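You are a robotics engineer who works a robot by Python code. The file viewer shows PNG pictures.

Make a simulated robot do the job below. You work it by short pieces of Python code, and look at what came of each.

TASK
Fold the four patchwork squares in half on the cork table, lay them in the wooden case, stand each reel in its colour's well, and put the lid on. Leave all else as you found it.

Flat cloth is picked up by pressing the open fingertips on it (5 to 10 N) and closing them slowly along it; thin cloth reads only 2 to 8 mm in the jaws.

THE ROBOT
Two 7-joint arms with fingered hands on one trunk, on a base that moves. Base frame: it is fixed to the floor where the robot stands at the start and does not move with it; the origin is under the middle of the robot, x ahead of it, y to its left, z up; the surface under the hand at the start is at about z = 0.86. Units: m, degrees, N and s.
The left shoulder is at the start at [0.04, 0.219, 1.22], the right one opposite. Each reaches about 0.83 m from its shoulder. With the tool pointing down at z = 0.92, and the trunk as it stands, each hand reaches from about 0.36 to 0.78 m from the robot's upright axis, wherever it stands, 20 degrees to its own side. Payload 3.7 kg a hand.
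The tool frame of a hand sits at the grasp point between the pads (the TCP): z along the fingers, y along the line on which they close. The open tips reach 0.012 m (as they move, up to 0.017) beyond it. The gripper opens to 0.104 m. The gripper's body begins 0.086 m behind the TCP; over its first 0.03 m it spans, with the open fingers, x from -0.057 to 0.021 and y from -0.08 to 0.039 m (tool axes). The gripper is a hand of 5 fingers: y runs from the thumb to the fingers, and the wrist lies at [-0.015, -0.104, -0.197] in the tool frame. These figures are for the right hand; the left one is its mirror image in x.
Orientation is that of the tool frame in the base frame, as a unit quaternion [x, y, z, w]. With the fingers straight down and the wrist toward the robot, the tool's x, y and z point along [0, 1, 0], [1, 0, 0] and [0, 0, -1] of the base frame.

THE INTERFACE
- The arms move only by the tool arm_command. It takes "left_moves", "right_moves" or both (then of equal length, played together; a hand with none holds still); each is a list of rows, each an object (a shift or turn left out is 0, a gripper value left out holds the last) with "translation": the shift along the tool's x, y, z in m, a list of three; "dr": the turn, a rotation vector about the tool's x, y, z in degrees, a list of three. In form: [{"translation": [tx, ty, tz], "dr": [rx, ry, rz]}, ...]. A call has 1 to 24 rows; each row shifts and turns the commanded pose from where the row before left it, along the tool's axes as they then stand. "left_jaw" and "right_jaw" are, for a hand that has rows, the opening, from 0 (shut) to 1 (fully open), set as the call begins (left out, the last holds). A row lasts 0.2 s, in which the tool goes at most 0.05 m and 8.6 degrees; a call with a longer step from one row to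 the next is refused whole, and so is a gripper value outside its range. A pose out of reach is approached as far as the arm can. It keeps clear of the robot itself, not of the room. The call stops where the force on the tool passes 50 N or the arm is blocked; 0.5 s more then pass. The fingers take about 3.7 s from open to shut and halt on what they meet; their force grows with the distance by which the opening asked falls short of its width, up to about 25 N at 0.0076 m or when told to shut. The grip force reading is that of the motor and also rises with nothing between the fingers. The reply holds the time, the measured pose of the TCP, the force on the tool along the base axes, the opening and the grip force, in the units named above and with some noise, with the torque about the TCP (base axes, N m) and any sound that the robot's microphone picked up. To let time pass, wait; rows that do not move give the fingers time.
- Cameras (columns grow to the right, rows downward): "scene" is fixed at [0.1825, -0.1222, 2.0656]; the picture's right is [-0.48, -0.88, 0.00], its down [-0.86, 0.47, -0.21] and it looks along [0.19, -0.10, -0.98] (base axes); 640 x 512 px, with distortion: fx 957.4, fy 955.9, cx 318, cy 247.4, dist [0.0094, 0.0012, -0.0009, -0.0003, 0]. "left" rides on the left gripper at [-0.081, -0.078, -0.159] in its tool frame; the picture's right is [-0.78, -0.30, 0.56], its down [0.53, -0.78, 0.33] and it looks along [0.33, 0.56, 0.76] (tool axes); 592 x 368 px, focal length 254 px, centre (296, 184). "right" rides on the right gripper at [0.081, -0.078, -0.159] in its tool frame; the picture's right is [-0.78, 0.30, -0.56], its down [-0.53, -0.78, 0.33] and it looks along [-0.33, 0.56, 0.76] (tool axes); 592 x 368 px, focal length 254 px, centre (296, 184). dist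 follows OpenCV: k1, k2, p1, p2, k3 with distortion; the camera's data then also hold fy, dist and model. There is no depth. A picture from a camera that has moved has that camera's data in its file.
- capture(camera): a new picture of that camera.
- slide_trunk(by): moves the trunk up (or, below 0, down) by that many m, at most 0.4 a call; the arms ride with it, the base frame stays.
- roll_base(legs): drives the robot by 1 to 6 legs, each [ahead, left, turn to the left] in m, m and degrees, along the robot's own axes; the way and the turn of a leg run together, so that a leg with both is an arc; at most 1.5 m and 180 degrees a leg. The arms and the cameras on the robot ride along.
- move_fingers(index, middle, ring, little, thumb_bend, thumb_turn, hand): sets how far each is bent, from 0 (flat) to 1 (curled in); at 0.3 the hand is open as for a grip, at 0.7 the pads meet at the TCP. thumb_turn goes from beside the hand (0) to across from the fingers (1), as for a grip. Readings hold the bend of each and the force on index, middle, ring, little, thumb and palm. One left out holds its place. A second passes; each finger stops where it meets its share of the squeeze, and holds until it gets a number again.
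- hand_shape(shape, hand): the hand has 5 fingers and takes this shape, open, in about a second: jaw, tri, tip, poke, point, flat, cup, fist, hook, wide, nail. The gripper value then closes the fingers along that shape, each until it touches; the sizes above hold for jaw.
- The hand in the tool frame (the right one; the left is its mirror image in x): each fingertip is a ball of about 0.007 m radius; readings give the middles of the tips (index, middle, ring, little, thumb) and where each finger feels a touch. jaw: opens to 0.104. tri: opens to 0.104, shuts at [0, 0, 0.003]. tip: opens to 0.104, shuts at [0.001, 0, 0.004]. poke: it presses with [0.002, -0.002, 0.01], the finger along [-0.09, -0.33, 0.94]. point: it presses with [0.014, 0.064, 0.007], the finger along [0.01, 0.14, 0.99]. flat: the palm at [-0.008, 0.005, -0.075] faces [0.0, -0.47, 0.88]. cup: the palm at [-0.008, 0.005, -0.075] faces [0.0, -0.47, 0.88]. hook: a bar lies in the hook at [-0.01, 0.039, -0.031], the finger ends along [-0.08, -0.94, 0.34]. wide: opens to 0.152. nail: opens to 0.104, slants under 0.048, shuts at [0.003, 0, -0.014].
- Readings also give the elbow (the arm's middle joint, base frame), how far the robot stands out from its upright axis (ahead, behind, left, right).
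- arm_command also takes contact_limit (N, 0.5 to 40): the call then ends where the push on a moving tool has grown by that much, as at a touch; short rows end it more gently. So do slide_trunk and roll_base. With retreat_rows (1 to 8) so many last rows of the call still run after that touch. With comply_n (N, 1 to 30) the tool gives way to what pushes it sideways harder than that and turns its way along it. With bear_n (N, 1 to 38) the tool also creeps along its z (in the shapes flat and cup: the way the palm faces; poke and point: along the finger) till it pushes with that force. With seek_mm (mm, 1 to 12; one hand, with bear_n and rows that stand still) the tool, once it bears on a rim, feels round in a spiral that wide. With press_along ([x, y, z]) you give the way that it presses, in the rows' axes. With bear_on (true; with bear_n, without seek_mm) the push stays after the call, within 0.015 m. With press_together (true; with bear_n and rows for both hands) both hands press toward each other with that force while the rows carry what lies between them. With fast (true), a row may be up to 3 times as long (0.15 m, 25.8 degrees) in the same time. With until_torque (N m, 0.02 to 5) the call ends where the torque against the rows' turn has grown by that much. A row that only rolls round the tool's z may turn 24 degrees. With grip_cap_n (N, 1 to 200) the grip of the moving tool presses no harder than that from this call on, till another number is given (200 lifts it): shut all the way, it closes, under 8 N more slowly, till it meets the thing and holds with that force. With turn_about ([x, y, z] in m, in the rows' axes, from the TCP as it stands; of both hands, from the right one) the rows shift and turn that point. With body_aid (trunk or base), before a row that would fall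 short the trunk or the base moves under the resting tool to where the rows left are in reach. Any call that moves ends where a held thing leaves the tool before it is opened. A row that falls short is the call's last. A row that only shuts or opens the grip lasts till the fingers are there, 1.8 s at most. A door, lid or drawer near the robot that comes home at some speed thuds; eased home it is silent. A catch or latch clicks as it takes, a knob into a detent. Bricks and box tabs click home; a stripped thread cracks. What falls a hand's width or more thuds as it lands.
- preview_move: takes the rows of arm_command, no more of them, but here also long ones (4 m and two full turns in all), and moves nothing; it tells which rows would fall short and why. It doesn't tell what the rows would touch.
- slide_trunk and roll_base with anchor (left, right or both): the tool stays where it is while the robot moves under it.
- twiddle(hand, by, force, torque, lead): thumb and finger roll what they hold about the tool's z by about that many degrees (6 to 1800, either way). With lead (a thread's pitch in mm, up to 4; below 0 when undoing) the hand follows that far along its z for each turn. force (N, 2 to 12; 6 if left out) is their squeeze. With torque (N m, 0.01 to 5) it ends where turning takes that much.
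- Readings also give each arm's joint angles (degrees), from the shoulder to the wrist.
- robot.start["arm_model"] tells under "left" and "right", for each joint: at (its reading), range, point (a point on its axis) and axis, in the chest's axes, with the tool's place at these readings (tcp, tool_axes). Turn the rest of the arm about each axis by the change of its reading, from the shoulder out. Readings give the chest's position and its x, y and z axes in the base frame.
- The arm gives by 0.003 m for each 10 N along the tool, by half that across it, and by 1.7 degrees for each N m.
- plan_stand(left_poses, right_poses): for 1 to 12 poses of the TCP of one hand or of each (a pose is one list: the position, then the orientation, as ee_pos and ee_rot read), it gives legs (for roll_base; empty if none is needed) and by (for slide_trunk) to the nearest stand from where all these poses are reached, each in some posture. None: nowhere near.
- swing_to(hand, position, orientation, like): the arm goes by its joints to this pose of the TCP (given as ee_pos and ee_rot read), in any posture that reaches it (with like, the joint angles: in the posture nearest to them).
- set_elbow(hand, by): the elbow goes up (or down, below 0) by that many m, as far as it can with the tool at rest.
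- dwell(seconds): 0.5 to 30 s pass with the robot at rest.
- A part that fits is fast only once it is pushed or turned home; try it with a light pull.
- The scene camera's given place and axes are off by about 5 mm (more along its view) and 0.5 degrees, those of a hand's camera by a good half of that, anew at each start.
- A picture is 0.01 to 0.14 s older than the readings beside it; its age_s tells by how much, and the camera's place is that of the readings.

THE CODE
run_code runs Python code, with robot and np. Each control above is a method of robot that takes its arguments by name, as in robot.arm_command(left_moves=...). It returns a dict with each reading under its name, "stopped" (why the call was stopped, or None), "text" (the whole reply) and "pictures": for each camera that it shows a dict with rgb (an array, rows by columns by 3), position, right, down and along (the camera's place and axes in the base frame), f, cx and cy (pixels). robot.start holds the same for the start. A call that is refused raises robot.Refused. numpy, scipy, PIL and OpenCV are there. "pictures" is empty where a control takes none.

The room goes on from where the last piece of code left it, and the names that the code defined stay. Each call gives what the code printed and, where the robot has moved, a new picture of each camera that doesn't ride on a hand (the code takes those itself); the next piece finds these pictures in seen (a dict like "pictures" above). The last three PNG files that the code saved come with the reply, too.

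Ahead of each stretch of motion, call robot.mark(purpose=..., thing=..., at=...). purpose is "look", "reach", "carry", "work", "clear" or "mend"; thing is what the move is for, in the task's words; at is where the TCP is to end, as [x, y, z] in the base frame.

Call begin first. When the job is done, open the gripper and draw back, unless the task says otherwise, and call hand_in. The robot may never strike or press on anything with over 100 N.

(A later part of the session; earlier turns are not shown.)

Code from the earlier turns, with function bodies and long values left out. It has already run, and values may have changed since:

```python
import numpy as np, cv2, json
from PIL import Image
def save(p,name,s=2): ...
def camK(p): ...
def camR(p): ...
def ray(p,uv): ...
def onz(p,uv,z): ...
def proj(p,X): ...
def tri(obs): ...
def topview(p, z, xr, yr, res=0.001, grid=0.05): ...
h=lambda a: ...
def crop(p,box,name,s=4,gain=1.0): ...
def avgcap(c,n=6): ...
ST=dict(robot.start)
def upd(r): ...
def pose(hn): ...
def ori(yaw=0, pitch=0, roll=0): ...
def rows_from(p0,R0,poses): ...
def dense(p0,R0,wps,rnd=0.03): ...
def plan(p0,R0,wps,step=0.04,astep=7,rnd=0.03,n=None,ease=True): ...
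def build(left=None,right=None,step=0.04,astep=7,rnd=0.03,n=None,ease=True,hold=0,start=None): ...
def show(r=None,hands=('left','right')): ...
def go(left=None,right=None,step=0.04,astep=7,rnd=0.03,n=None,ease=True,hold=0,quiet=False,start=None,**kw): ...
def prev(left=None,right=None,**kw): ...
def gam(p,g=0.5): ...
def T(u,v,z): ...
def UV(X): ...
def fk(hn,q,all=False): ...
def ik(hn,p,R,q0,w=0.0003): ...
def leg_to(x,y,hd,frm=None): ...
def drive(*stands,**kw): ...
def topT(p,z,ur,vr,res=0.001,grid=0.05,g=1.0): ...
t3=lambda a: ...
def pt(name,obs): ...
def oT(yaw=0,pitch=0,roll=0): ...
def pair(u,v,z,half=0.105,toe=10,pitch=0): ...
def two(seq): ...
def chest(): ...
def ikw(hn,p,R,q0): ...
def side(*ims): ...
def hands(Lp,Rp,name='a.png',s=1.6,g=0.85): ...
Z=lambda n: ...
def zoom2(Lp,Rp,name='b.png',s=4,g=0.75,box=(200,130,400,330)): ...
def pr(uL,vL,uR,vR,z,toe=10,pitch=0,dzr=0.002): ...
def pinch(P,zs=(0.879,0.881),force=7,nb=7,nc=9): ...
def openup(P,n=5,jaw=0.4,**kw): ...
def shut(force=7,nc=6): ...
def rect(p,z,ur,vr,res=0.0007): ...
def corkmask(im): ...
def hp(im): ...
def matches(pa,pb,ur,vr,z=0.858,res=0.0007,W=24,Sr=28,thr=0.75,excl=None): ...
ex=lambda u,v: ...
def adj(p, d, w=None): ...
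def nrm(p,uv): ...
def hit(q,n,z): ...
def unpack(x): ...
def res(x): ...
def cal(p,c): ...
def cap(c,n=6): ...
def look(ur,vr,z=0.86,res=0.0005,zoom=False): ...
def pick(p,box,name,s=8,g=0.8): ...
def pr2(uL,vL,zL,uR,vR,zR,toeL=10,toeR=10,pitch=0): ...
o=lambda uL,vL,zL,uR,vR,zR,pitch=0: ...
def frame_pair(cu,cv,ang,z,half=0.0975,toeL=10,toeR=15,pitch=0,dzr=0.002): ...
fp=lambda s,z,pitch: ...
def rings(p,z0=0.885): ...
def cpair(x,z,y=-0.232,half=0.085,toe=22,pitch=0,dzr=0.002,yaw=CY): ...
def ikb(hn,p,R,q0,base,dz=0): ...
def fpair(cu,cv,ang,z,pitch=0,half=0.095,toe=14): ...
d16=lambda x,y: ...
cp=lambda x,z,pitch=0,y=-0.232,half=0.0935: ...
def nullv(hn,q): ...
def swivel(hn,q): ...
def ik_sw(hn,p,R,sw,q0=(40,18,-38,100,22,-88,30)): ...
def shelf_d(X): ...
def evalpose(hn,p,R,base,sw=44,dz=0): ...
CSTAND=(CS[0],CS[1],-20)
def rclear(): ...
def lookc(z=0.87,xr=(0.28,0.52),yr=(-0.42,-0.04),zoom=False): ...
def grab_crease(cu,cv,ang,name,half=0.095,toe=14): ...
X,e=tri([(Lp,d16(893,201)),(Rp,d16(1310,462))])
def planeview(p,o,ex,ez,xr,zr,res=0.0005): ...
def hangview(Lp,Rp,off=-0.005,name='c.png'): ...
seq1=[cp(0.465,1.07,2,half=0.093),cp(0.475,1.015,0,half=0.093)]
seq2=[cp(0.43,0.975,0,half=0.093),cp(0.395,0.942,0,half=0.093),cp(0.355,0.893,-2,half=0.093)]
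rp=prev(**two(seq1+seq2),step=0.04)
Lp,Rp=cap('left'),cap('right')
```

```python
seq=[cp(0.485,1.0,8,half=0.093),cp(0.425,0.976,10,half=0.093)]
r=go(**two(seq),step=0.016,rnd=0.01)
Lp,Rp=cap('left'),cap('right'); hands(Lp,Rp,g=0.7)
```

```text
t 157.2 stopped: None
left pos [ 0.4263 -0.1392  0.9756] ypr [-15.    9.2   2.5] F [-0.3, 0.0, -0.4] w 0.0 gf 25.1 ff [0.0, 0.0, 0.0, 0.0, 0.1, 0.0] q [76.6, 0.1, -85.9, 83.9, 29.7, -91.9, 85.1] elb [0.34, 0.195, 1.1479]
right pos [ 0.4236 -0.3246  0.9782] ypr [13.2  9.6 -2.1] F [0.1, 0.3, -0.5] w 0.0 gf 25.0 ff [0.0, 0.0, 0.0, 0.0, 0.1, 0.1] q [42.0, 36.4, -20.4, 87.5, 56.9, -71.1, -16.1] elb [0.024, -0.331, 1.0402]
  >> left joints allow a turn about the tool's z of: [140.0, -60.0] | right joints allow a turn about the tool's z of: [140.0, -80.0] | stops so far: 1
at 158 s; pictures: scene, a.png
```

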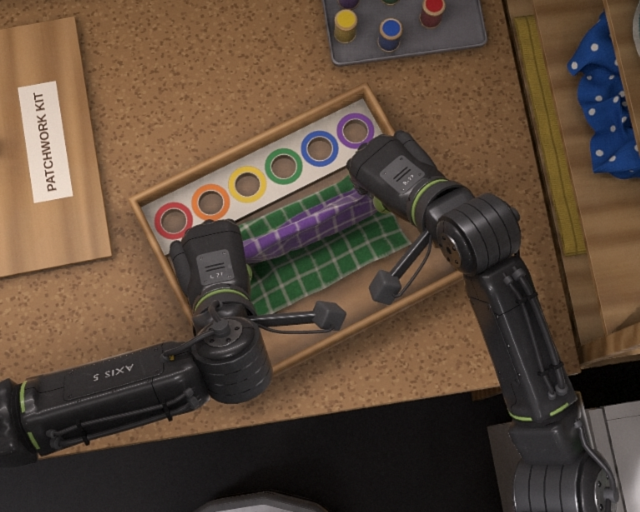

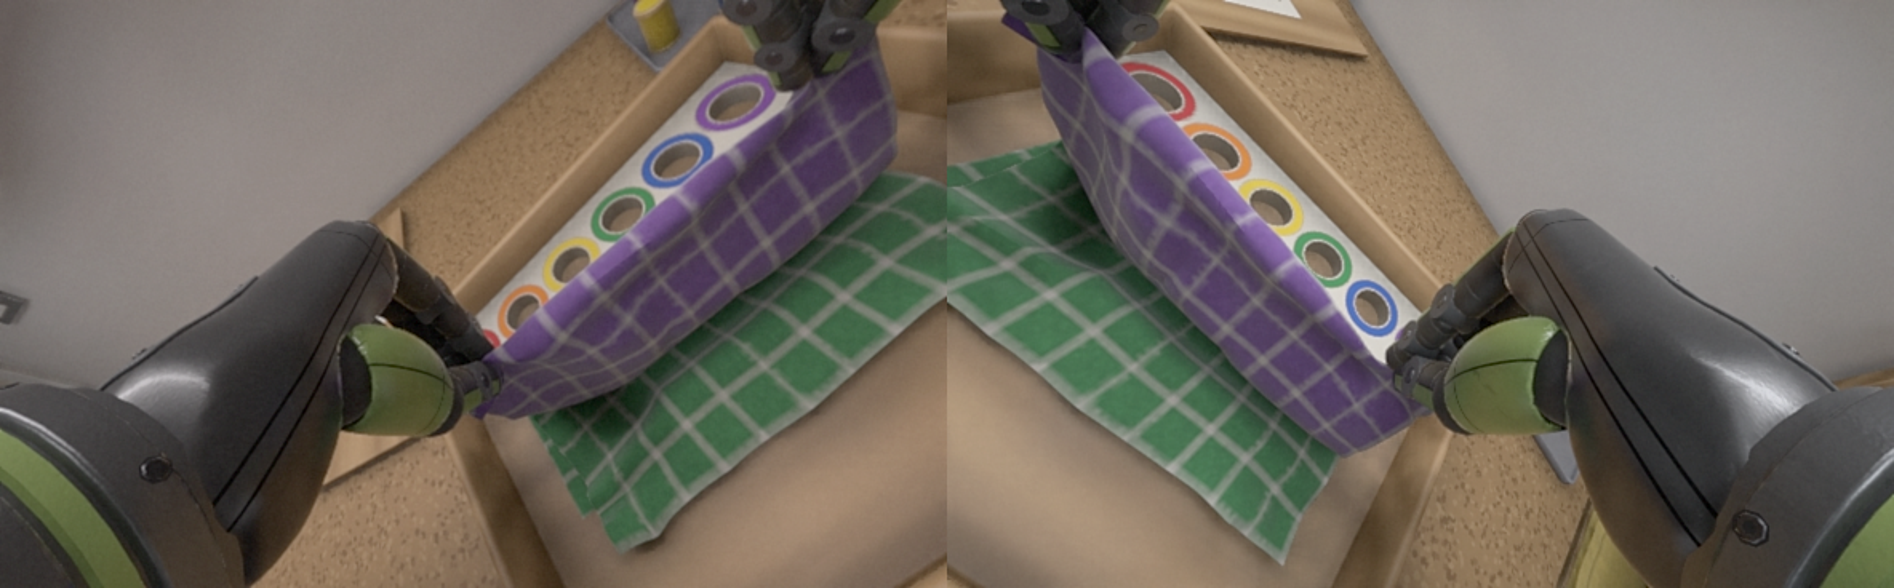

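```python
seq=[cp(0.385,0.94,5,half=0.093),cp(0.349,0.893,0,half=0.093)]
r=go(**two(seq),step=0.014); rclear()
Lp,Rp=cap('left'),cap('right'); hands(Lp,Rp,'b.png',g=0.7)
assert not r['stopped']
robot.mark(purpose='clear',thing='purple patchwork square',at=list(cp(0.42,0.99)[0][0]))
r=go(**two([cp(0.352,0.898,0,half=0.093)]),n=3,left_jaw=0.18,right_jaw=0.18)
r=go(**two([cp(0.353,0.935,0),cp(0.43,0.985,0,y=-0.22)]),step=0.025,left_jaw=0.3,right_jaw=0.3); rclear()
lookc(z=0.876);
```

```text
t 160.1 stopped: None
left pos [ 0.3505 -0.14    0.893 ] ypr [-15.    0.3   0. ] F [0.0, 0.2, -0.4] w 0.0 gf 24.7 ff [0.1, 0.0, 0.0, 0.0, 0.1, 0.0] q [67.7, -2.0, -89.4, 86.0, 30.3, -91.4, 92.3] elb [0.321, 0.1889, 1.1]
right pos [ 0.3472 -0.325   0.8951] ypr [12.9  0.1 -0.3] F [0.3, 0.2, -0.3] w 0.0 gf 24.7 ff [0.0, 0.0, 0.0, 0.0, 0.0, 0.1] q [29.1, 42.2, -20.0, 93.9, 57.4, -71.3, -14.7] elb [-0.0363, -0.3361, 1.019]
  >> left joints allow a turn about the tool's z of: [150.0, -50.0] | right joints allow a turn about the tool's z of: [140.0, -140.0] | stops so far: 1
shelf clearance (axis) 0.117 swivel 48 elbow uv [ 0.0796 -0.3288  1.0193]
t 161.2 stopped: None
left pos [ 0.3539 -0.1381  0.8983] ypr [-14.9   0.1  -0.4] F [-0.2, 0.0, -0.6] w 0.0205 gf 0.0 ff [0.0, 0.0, 0.0, 0.0, 0.0, 0.0] q [68.1, -1.3, -88.6, 86.6, 30.8, -91.4, 91.9] elb [0.324, 0.193, 1.1019]
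right pos [ 0.3506 -0.3249  0.8999] ypr [12.9  0.   0.3] F [0.2, 0.2, -0.5] w 0.0191 gf 0.0 ff [0.0, 0.0, 0.0, 0.1, 0.0, 0.1] q [30.3, 41.9, -20.0, 93.1, 58.1, -72.2, -14.7] elb [-0.031, -0.337, 1.021]
  >> left joints allow a turn about the tool's z of: [150.0, -50.0] | right joints allow a turn about the tool's z of: [140.0, -110.0] | stops so far: 1
t 163.0 stopped: None
left pos [ 0.4326 -0.1274  0.9851] ypr [-15.3   0.1   0.2] F [0.0, 0.2, -0.3] w 0.0316 gf 0.0 ff [0.1, 0.0, 0.0, 0.0, 0.0, 0.1] q [77.3, 2.8, -80.3, 81.8, 39.3, -90.5, 78.9] elb [0.347, 0.2079, 1.154]
right pos [ 0.4283 -0.3135  0.9875] ypr [13.3 -0.1 -0.2] F [0.2, 0.1, -0.7] w 0.0298 gf 0.1 ff [0.0, 0.0, 0.0, 0.0, 0.0, 0.0] q [51.1, 33.1, -26.0, 81.0, 55.7, -81.4, -13.5] elb [0.0609, -0.327, 1.0651]
  >> left joints allow a turn about the tool's z of: [120.0, -60.0] | right joints allow a turn about the tool's z of: [150.0, -60.0] | stops so far: 1
shelf clearance (axis) 0.134 swivel 41 elbow uv [ 0.17   -0.2864  1.0646]
at 163 s; pictures: scene, b.png, a.png, c.png
```

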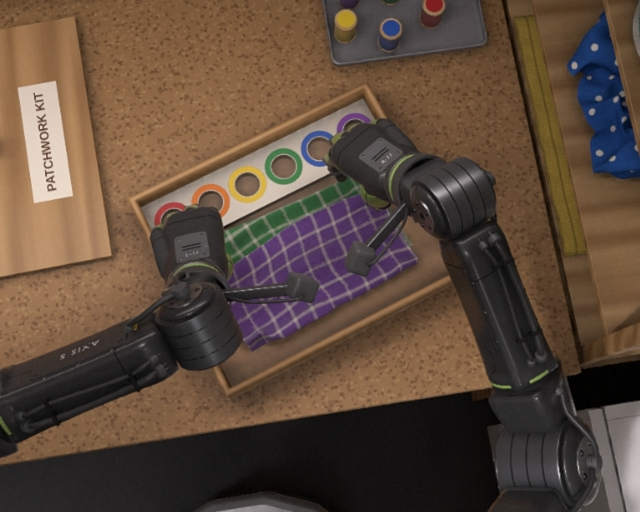

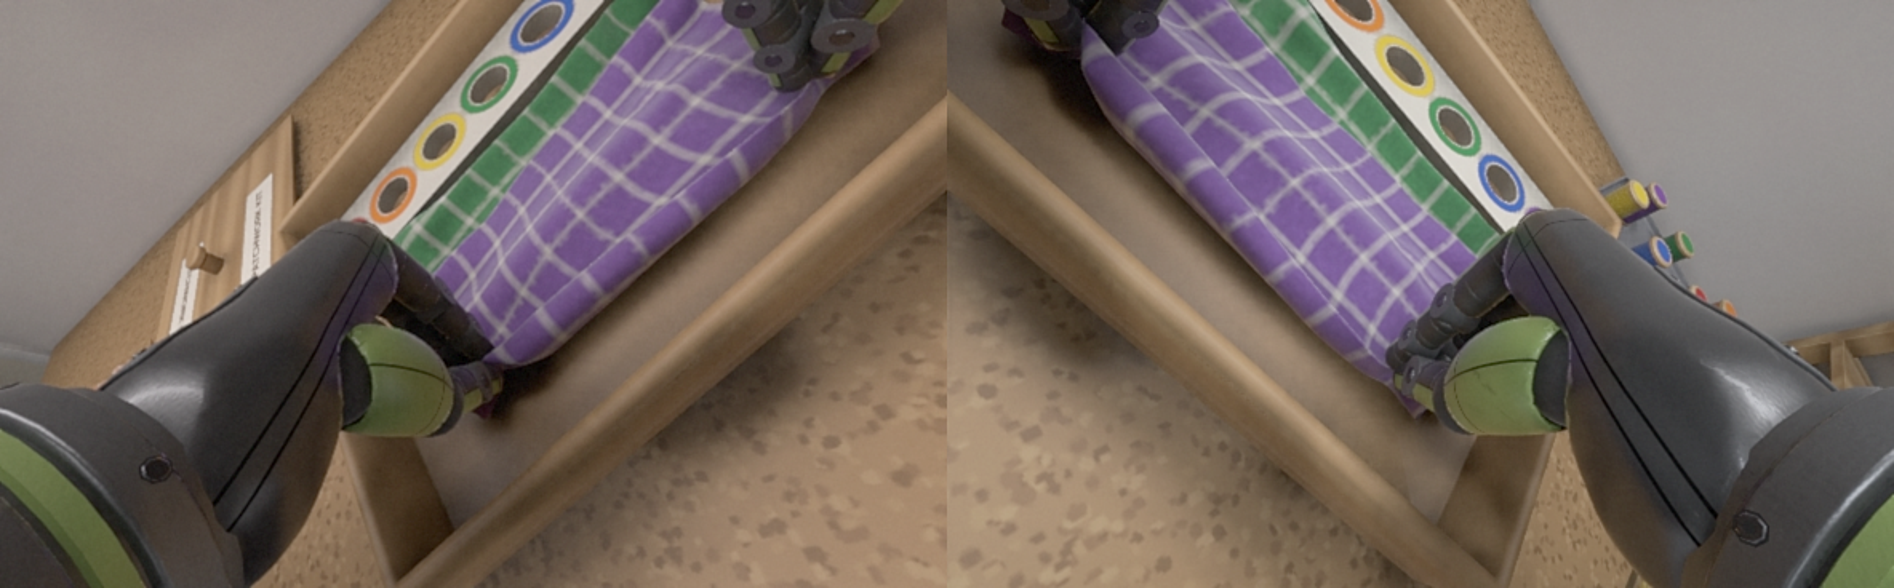

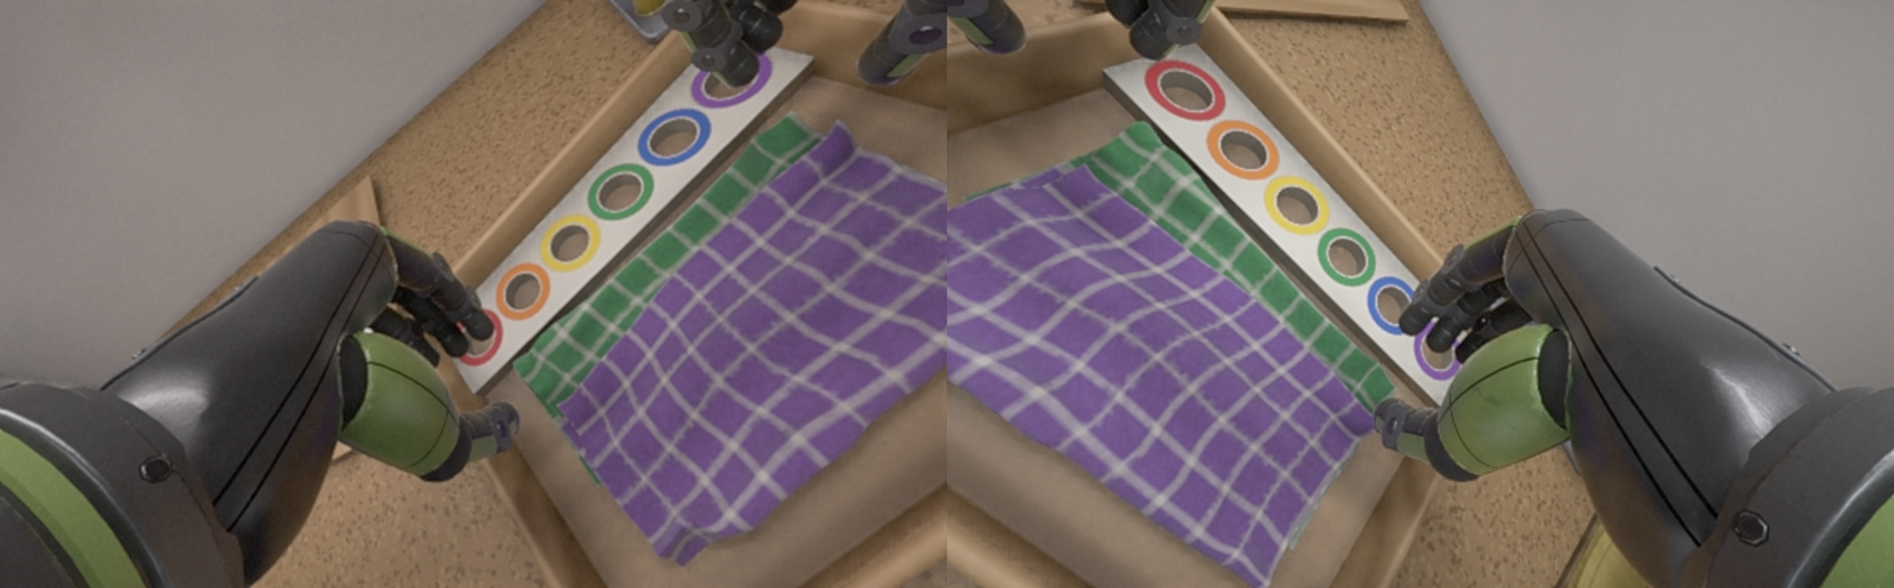

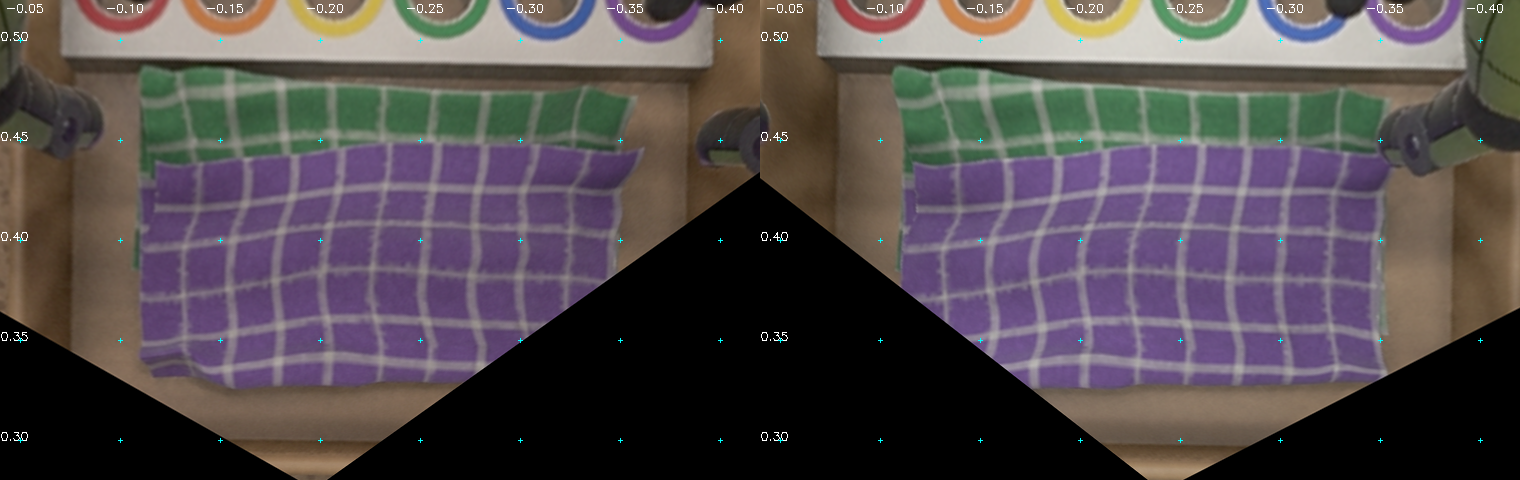

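```python
b=T(-0.09,0.60,0)
robot.mark(purpose='reach',thing='orange patchwork square',at=list(T(0.546,0.665,0.87)))
r=drive((b[0],b[1],-20))
Sn=cap('scene'); Image.fromarray(topview(gam(Sn,0.8),0.875,(0.28,0.57),(-0.42,-0.04),res=0.0004,grid=0.05)).save('b.png')
r=go(**two([fpair(0.534,0.571,-7.9,0.93)]),step=0.04)
Lp,Rp=look((0.44,0.70),(0.38,0.76),z=0.866)
```

```text
legs [[-0.001  0.503 -0.1  ]] base [0.1145, 0.5988, -19.6] uv [-0.093   0.6025  0.    ]
t 166.2 stopped: None
left pos [0.6014 0.3477 0.9848] ypr [-15.4   0.    0.3] F [-0.2, -0.2, -0.4] w 0.0317 gf 0.2 ff [0.0, 0.1, 0.0, 0.0, 0.1, 0.0] q [77.2, 2.7, -80.4, 81.8, 39.2, -90.5, 79.0] elb [0.5181, 0.685, 1.1539]
right pos [0.5973 0.1619 0.9863] ypr [13.2 -0.  -0.2] F [0.2, -0.1, -0.6] w 0.0298 gf 0.1 ff [0.0, 0.0, 0.0, 0.0, 0.0, 0.1] q [50.9, 33.2, -26.0, 81.1, 55.7, -81.2, -13.5] elb [0.2301, 0.1502, 1.0651]
  >> stops so far: 1
t 168.6 stopped: None
left pos [0.7394 0.4442 0.9296] ypr [-41.7   0.1  -0. ] F [-0.1, -0.5, 0.2] w 0.0317 gf 0.1 ff [0.0, 0.0, 0.1, 0.0, 0.0, 0.0] q [73.3, 21.3, -78.6, 69.6, 55.8, -56.1, 30.5] elb [0.534, 0.7879, 1.138]
right pos [0.6516 0.2751 0.9318] ypr [-13.2  -0.1  -0.3] F [0.4, 0.3, -0.4] w 0.0298 gf 0.0 ff [0.0, 0.0, 0.1, 0.1, 0.1, 0.0] q [47.7, 16.7, -35.9, 83.5, 23.1, -80.9, 26.2] elb [0.2759, 0.2269, 1.026]
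  >> left joints allow a turn about the tool's z of: [60.0, -90.0] | right joints allow a turn about the tool's z of: [100.0, -90.0] | stops so far: 1
at 169 s; pictures: scene, b.png, a.png, c.png
```

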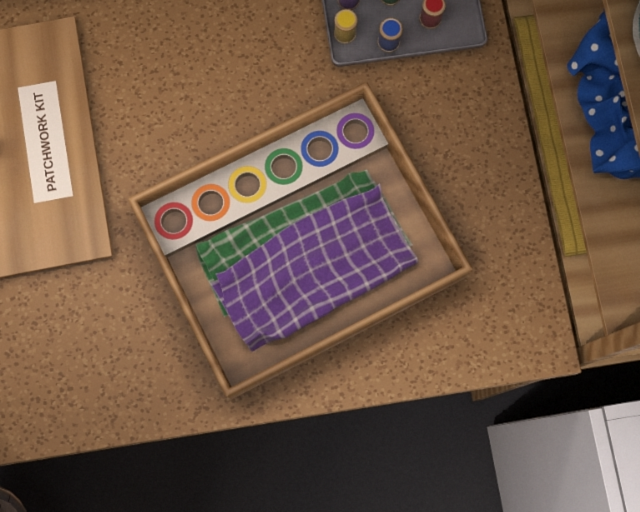

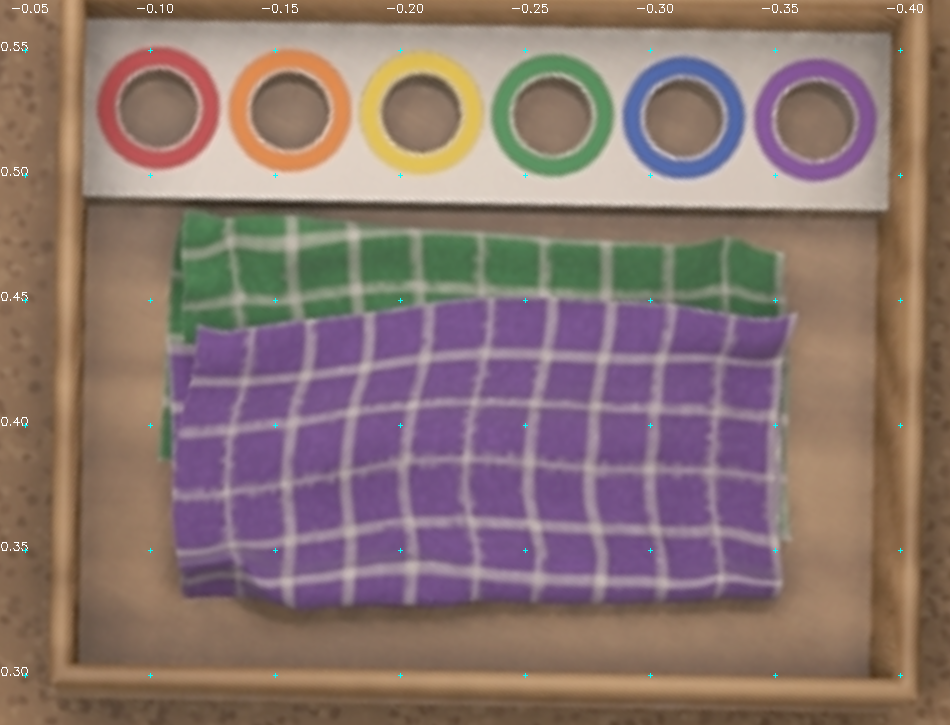

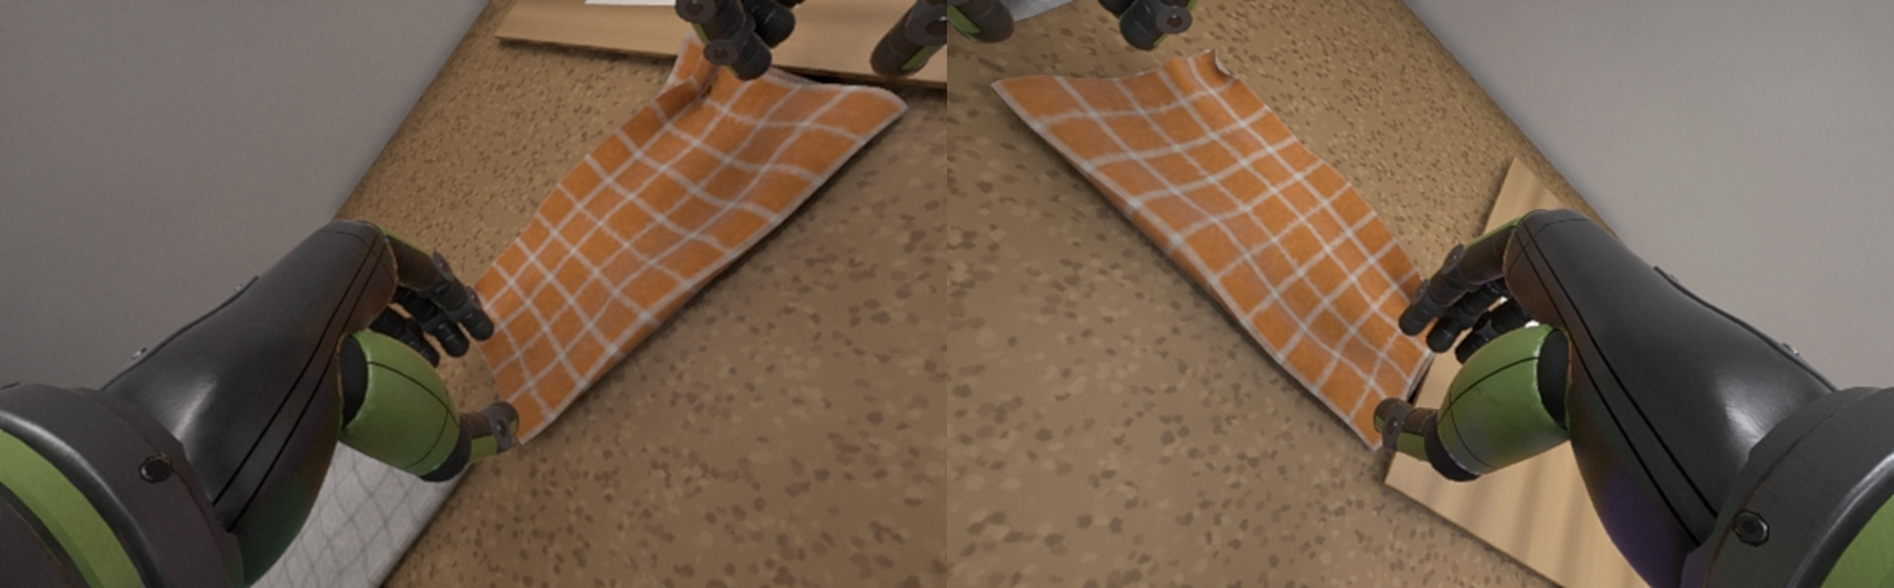

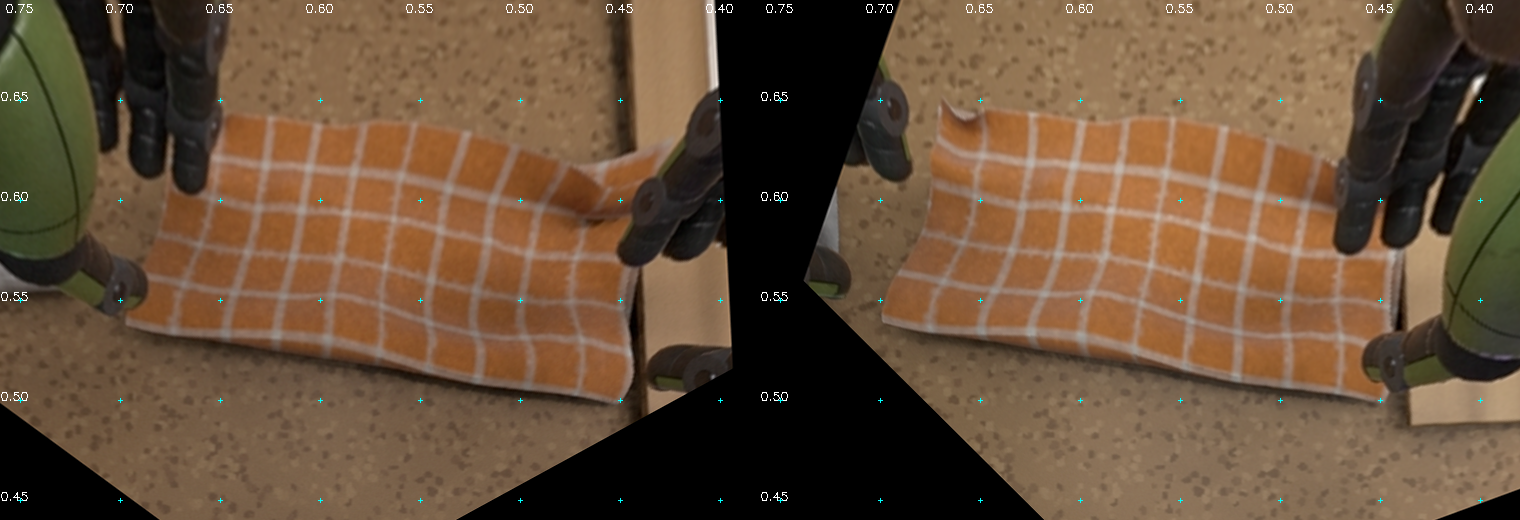

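```python
if grab_crease(0.5315,0.572,-8.7,'orange patchwork square'):
    robot.mark(purpose='carry',thing='orange patchwork square',at=list(cp(0.365,0.90)[0][0]))
    seq=[fpair(0.539,0.571,-8.7,0.92,half=0.094),fpair(0.545,0.565,-5,0.995,half=0.0935),fpair(0.49,0.49,12,1.075,pitch=3,half=0.093)]
    r=go(**two(seq),step=0.025)
Lp,Rp=cap('left'),cap('right'); hands(Lp,Rp,g=0.7); hangview(Lp,Rp,-0.012)
```

```text
t 171.6 stopped: None
left pos [0.7378 0.4431 0.8686] ypr [-42.2   0.2  -0.2] F [-0.3, 1.2, 9.1] w 0.0291 gf 0.0 ff [0.0, 0.0, 0.0, 0.0, 4.4, 0.0] q [67.5, 18.8, -79.2, 63.4, 52.8, -49.3, 28.5] elb [0.5231, 0.777, 1.1072]
right pos [0.6489 0.2773 0.8722] ypr [-14.5   0.4   0.4] F [0.2, 0.1, 7.0] w 0.0315 gf 0.1 ff [0.0, 0.0, 0.1, 0.0, 2.8, 0.0] q [42.3, 16.0, -36.9, 79.4, 19.5, -72.4, 27.6] elb [0.2589, 0.237, 1.0041]
  >> left joints allow a turn about the tool's z of: [50.0, -80.0] | right joints allow a turn about the tool's z of: [90.0, -80.0] | stops so far: 1
t 174.9 stopped: None
left pos [0.7374 0.4425 0.8689] ypr [-42.2   0.4  -0.2] F [-0.5, -0.6, 7.6] w 0.0 gf 25.0 ff [0.1, 0.1, 0.1, 0.0, 0.0, 0.0] q [67.5, 18.9, -79.2, 63.8, 52.4, -49.3, 28.8] elb [0.5229, 0.778, 1.1071]
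right pos [0.6486 0.2782 0.8726] ypr [-14.5   0.4   0.5] F [1.1, 1.0, 6.4] w 0.0 gf 25.0 ff [0.0, 0.0, 0.0, 0.0, 0.6, 0.0] q [42.3, 15.9, -36.9, 79.5, 19.5, -72.6, 27.7] elb [0.2601, 0.2371, 1.004]
  >> left joints allow a turn about the tool's z of: [50.0, -80.0] | right joints allow a turn about the tool's z of: [90.0, -80.0] | stops so far: 1
held True
t 178.4 stopped: None
left pos [0.6386 0.3891 1.07  ] ypr [-21.8   2.5   1.1] F [-0.2, -1.4, -0.5] w 0.0 gf 25.2 ff [0.0, 0.1, 0.0, 0.0, 0.0, 0.0] q [85.3, 11.6, -75.7, 87.7, 46.8, -90.3, 68.0] elb [0.5379, 0.7299, 1.1999]
right pos [0.6135 0.2044 1.0715] ypr [ 6.5  2.4 -0.9] F [0.6, 1.7, -0.5] w 0.0 gf 25.9 ff [0.1, 0.0, 0.1, 0.0, 0.1, 0.1] q [58.2, 27.4, -24.5, 87.7, 47.6, -91.2, 0.3] elb [0.2689, 0.166, 1.0859]
  >> left joints allow a turn about the tool's z of: [120.0, -80.0] | right joints allow a turn about the tool's z of: [70.0, -80.0] | stops so far: 1
at 178 s; pictures: scene, b.png, a.png, c.png
```

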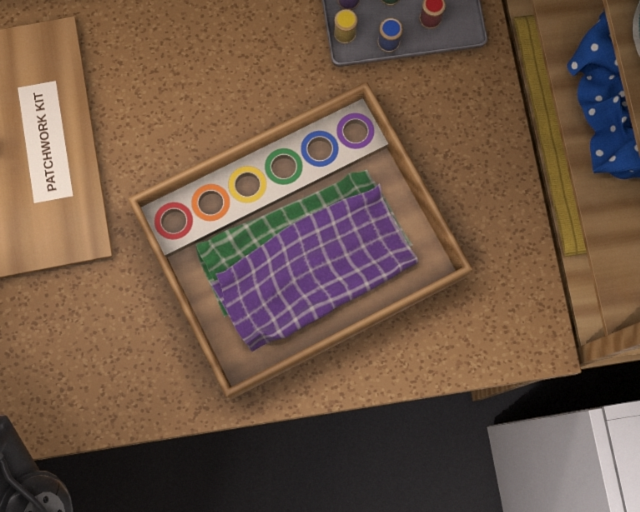

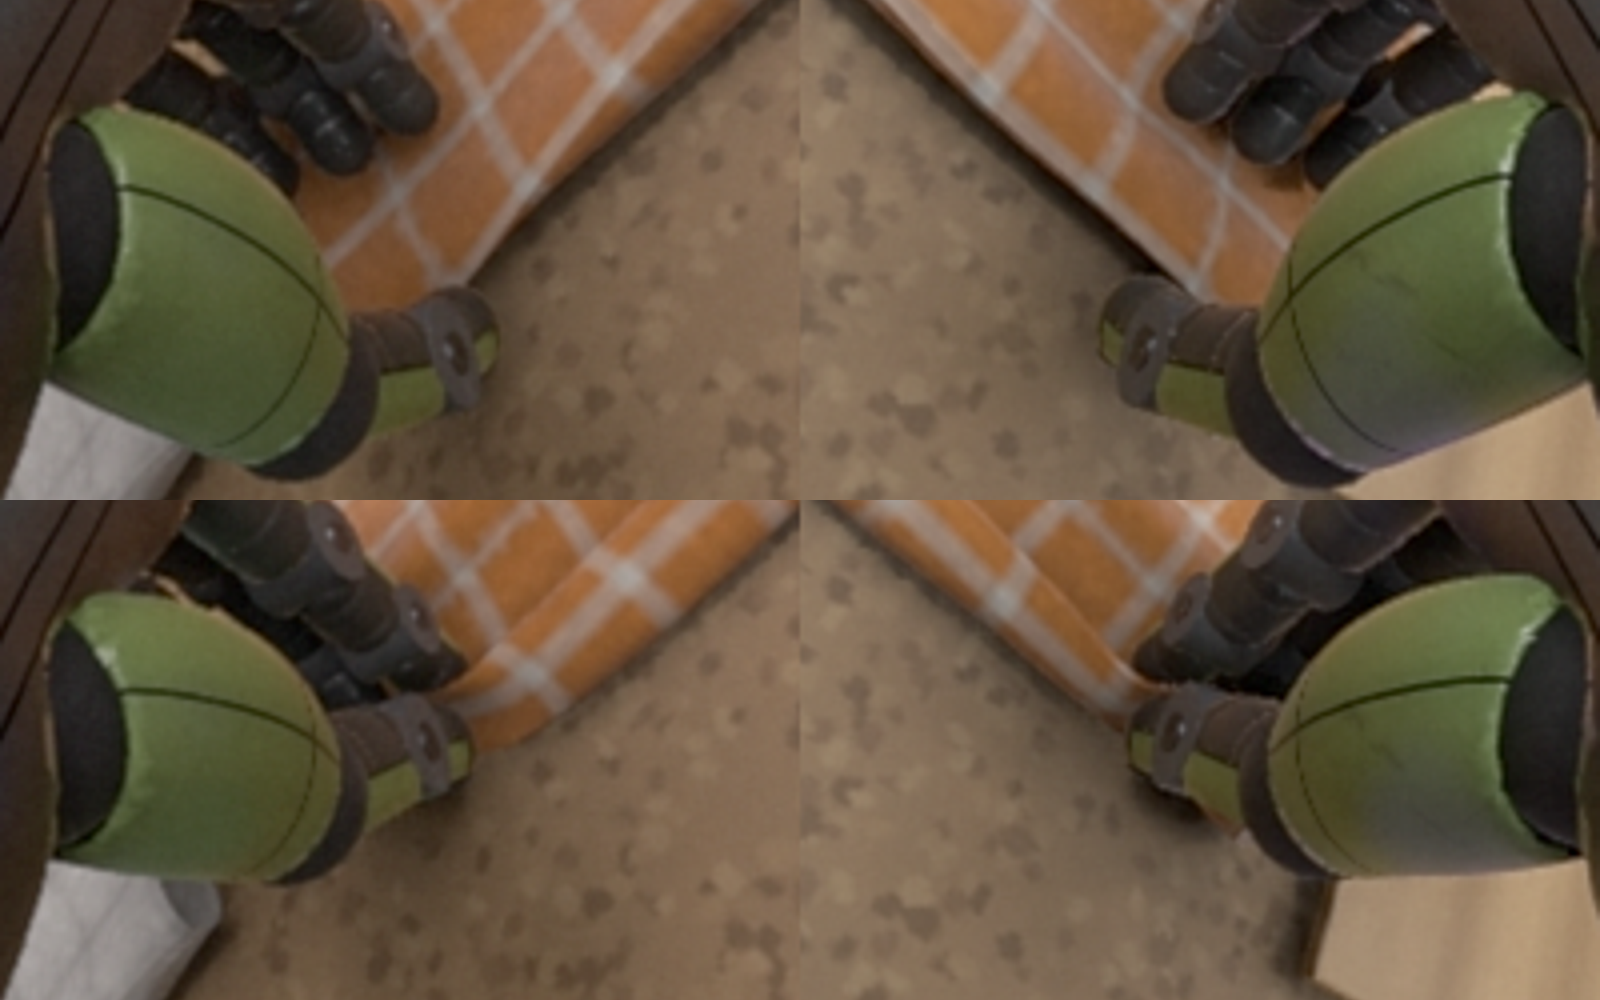

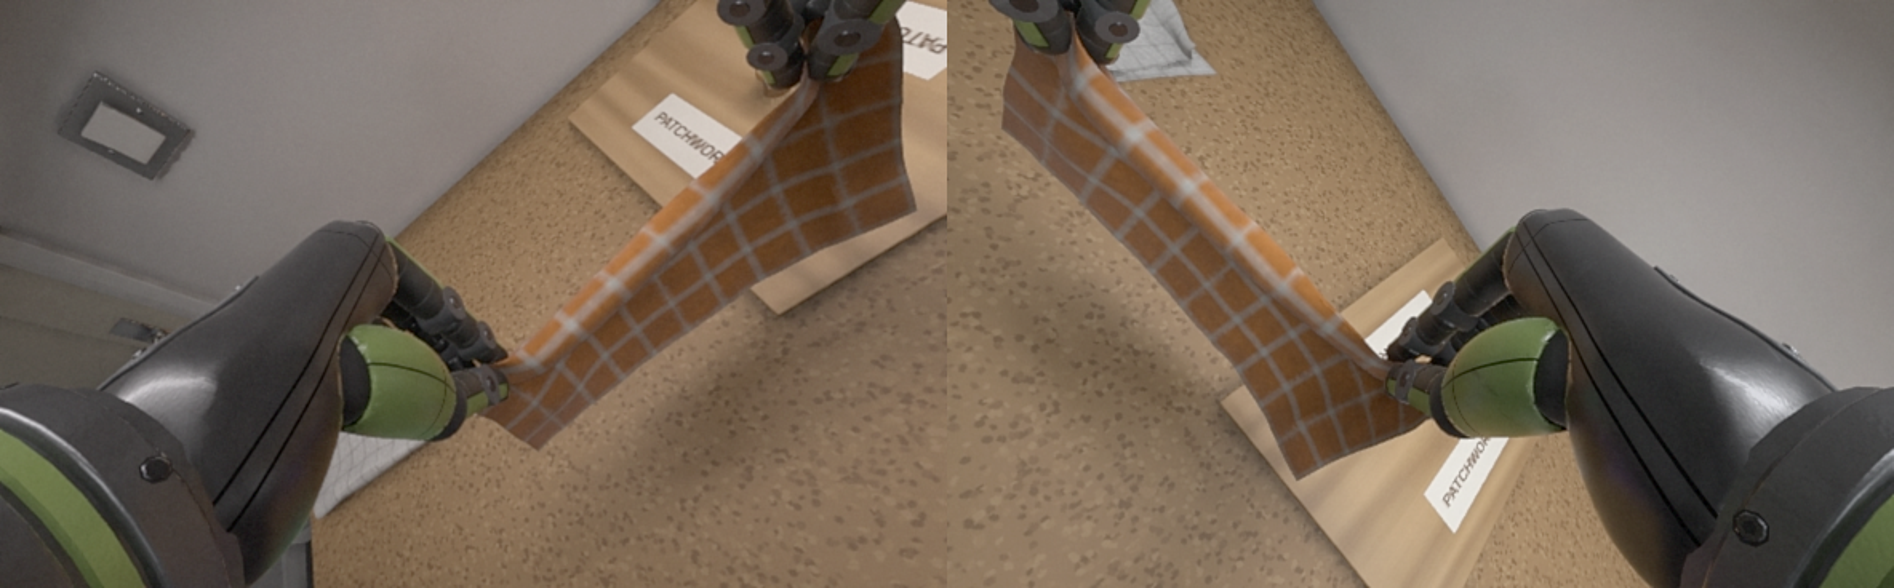

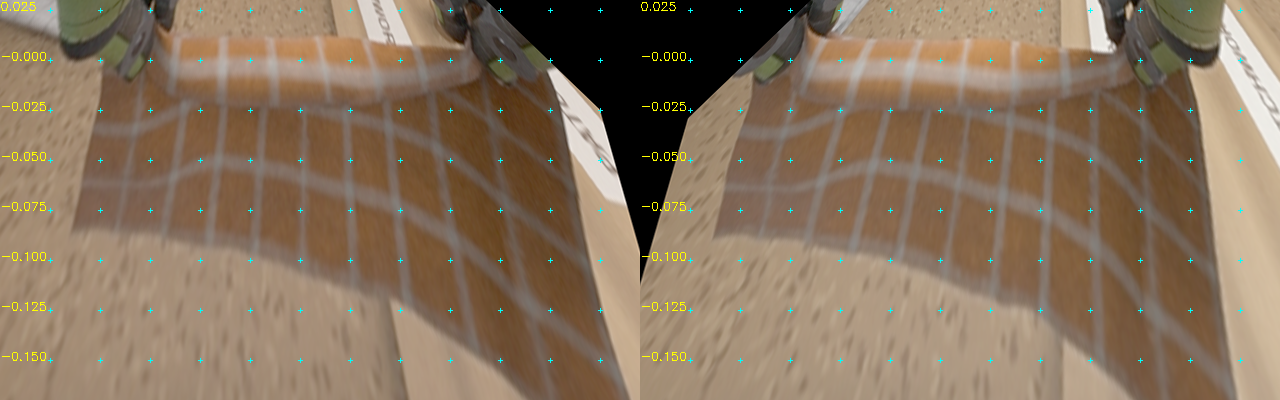

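```python
X,e=tri([(Lp,d16(916,208)),(Rp,d16(1297,480))]); print('right corner',UV(X),e,'tcp',UV(ST['right_ee_pos']))
X2,e=tri([(Lp,d16(538,450)),(Rp,d16(1002,127))]); print('left corner',UV(X2),e,'tcp',UV(ST['left_ee_pos']))
assert min(X[2],X2[2])>0.93
r=drive(CSTAND)
seq=[cp(0.49,1.065,5,half=0.093),cp(0.50,1.003,8,half=0.093),cp(0.44,0.98,10,half=0.093)]
rp=prev(**two(seq),step=0.03,rnd=0.015)
assert 'every row' in rp['text']
r=go(**two(seq),step=0.02,rnd=0.015); rclear()
Lp,Rp=cap('left'),cap('right'); hands(Lp,Rp,g=0.7)
```

```text
right corner [0.4756 0.3702 0.953 ] [0.0010512294722012606, 0.0010512294722016167] tcp [0.5094 0.3984 1.0715]
left corner [0.4548 0.6111 0.978 ] [0.0005167600658496776, 0.000516760065849687] tcp [0.4711 0.5808 1.07  ]
legs [[-0.005 -0.508 -0.4  ]] base [-0.0625, 0.127, -20.0] uv [-0.1015  0.0987  0.    ]
t 182.2 stopped: None
left pos [ 0.4598 -0.089   1.0696] ypr [-22.    2.4   1.1] F [0.0, -1.1, -0.6] w 0.0 gf 25.0 ff [0.1, 0.1, 0.0, 0.1, 0.1, 0.0] q [85.3, 11.5, -75.7, 87.5, 46.8, -90.3, 67.9] elb [0.3599, 0.2532, 1.1997]
right pos [ 0.4337 -0.2733  1.0716] ypr [ 6.2  2.4 -0.9] F [0.4, 1.4, -0.5] w 0.0 gf 25.3 ff [0.1, 0.0, 0.0, 0.0, 0.0, 0.0] q [58.2, 27.4, -24.6, 87.7, 47.6, -91.2, 0.3] elb [0.0891, -0.3091, 1.086]
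  >> stops so far: 1
8 rows: every row is in reach
left fingertips at the last pose, as now bent (base frame): [[0.446, -0.145, 0.976], [0.447, -0.129, 0.978], [0.449, -0.112, 0.981], [0.453, -0.097, 0.994], [0.436, -0.137, 0.976]]
right fingertips at the last pose, as now bent (base frame): [[0.443, -0.316, 0.978], [0.441, -0.336, 0.98], [0.445, -0.349, 0.983], [0.448, -0.364, 0.997], [0.433, -0.324, 0.978]]
t 185.5 stopped: None
left pos [ 0.4415 -0.1386  0.9799] ypr [-15.1   9.8   2.3] F [0.2, -0.5, -0.5] w 0.0 gf 25.1 ff [0.0, 0.1, 0.0, 0.0, 0.0, 0.0] q [77.4, 1.0, -85.7, 80.9, 30.0, -88.8, 83.2] elb [0.3371, 0.1989, 1.1528]
right pos [ 0.4383 -0.3236  0.983 ] ypr [13.3  9.6 -2.5] F [0.2, 0.7, -0.3] w 0.0 gf 25.0 ff [0.0, 0.0, 0.0, 0.0, 0.0, 0.0] q [45.4, 31.5, -19.4, 81.9, 53.8, -72.3, -19.4] elb [0.0409, -0.3141, 1.0419]
  >> left joints allow a turn about the tool's z of: [130.0, -60.0] | right joints allow a turn about the tool's z of: [160.0, -70.0] | stops so far: 1
shelf clearance (axis) 0.137 swivel 36 elbow uv [ 0.1457 -0.2821  1.042 ]
at 186 s; pictures: scene, a.png
```

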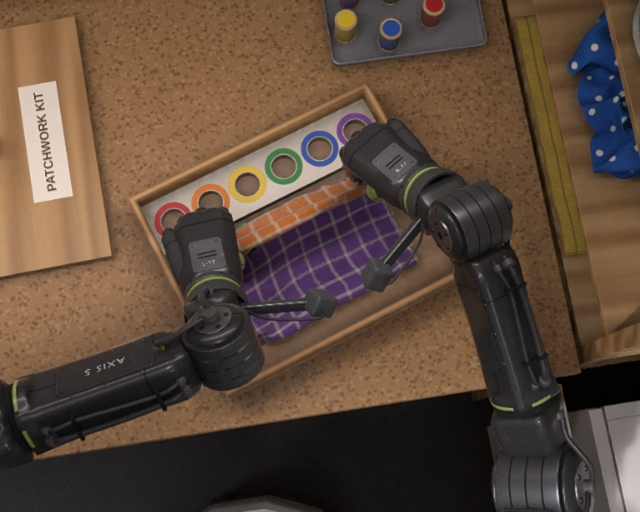

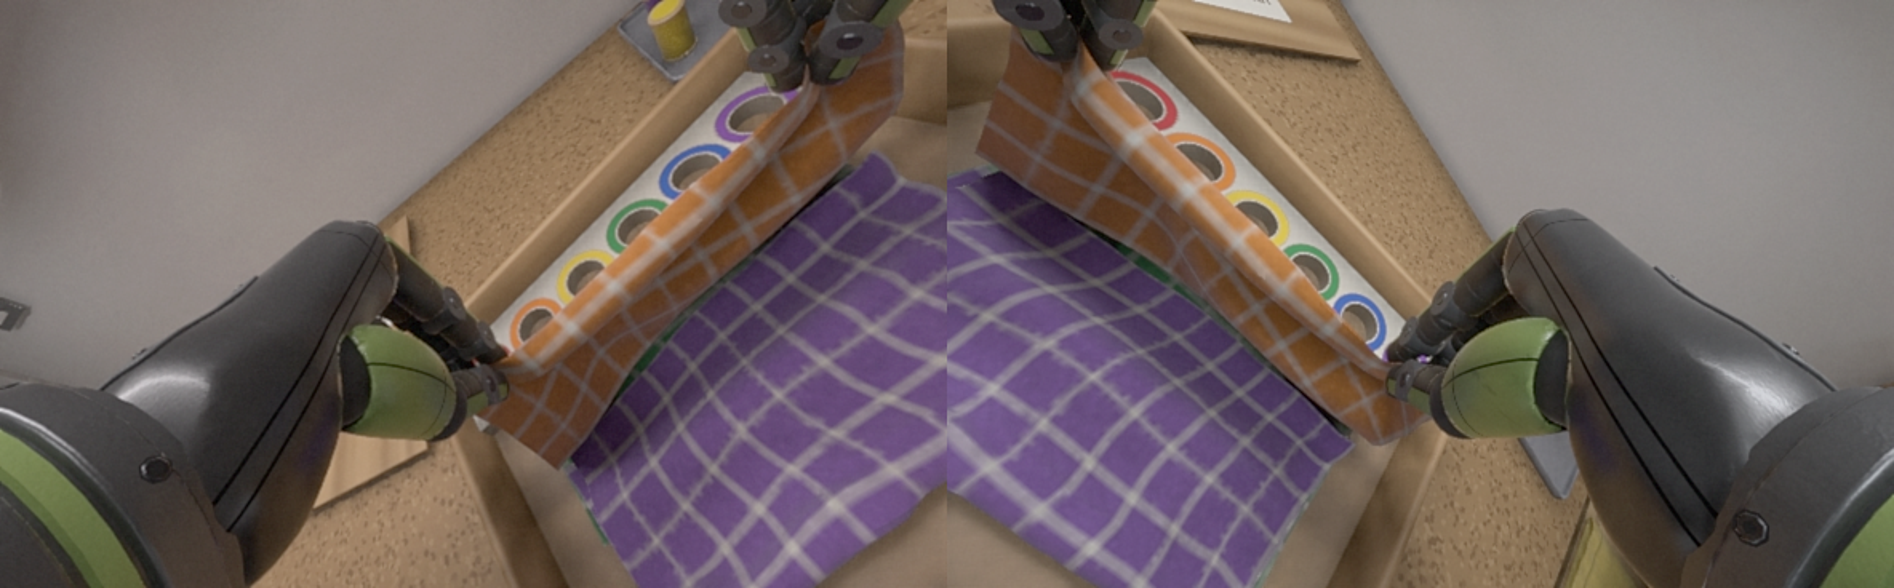

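```python
def cpd(x,z,pitch,dzl=0,dxl=0,half=0.093):
    P=cp(x,z,pitch,half=half); return (P[0][0]+[dxl,0,dzl],P[0][1]),P[1]
seq=[cpd(0.432,0.974,12,-0.012),cpd(0.402,0.957,12,-0.012)]
r=go(**two(seq),step=0.012,rnd=0.008)
Lp,Rp=cap('left'),cap('right'); hands(Lp,Rp,g=0.7)
```

```text
t 187.0 stopped: None
left pos [ 0.4042 -0.1388  0.9456] ypr [-15.4  11.7   3.1] F [0.0, -2.0, 0.0] w 0.0 gf 25.1 ff [0.0, 0.0, 0.0, 0.0, 0.0, 0.0] q [74.0, -0.7, -90.3, 85.0, 25.2, -92.0, 89.8] elb [0.3279, 0.1921, 1.1329]
right pos [ 0.4005 -0.3253  0.9586] ypr [13.2 11.6 -2.8] F [0.3, 2.2, -0.6] w 0.0 gf 25.2 ff [0.0, 0.1, 0.1, 0.1, 0.1, 0.1] q [35.3, 35.7, -15.5, 90.6, 55.7, -68.7, -19.1] elb [-0.0062, -0.3198, 1.0189]
  >> left joints allow a turn about the tool's z of: [150.0, -50.0] | right joints allow a turn about the tool's z of: [140.0, -100.0] | stops so far: 1
at 187 s; pictures: scene, a.png
```

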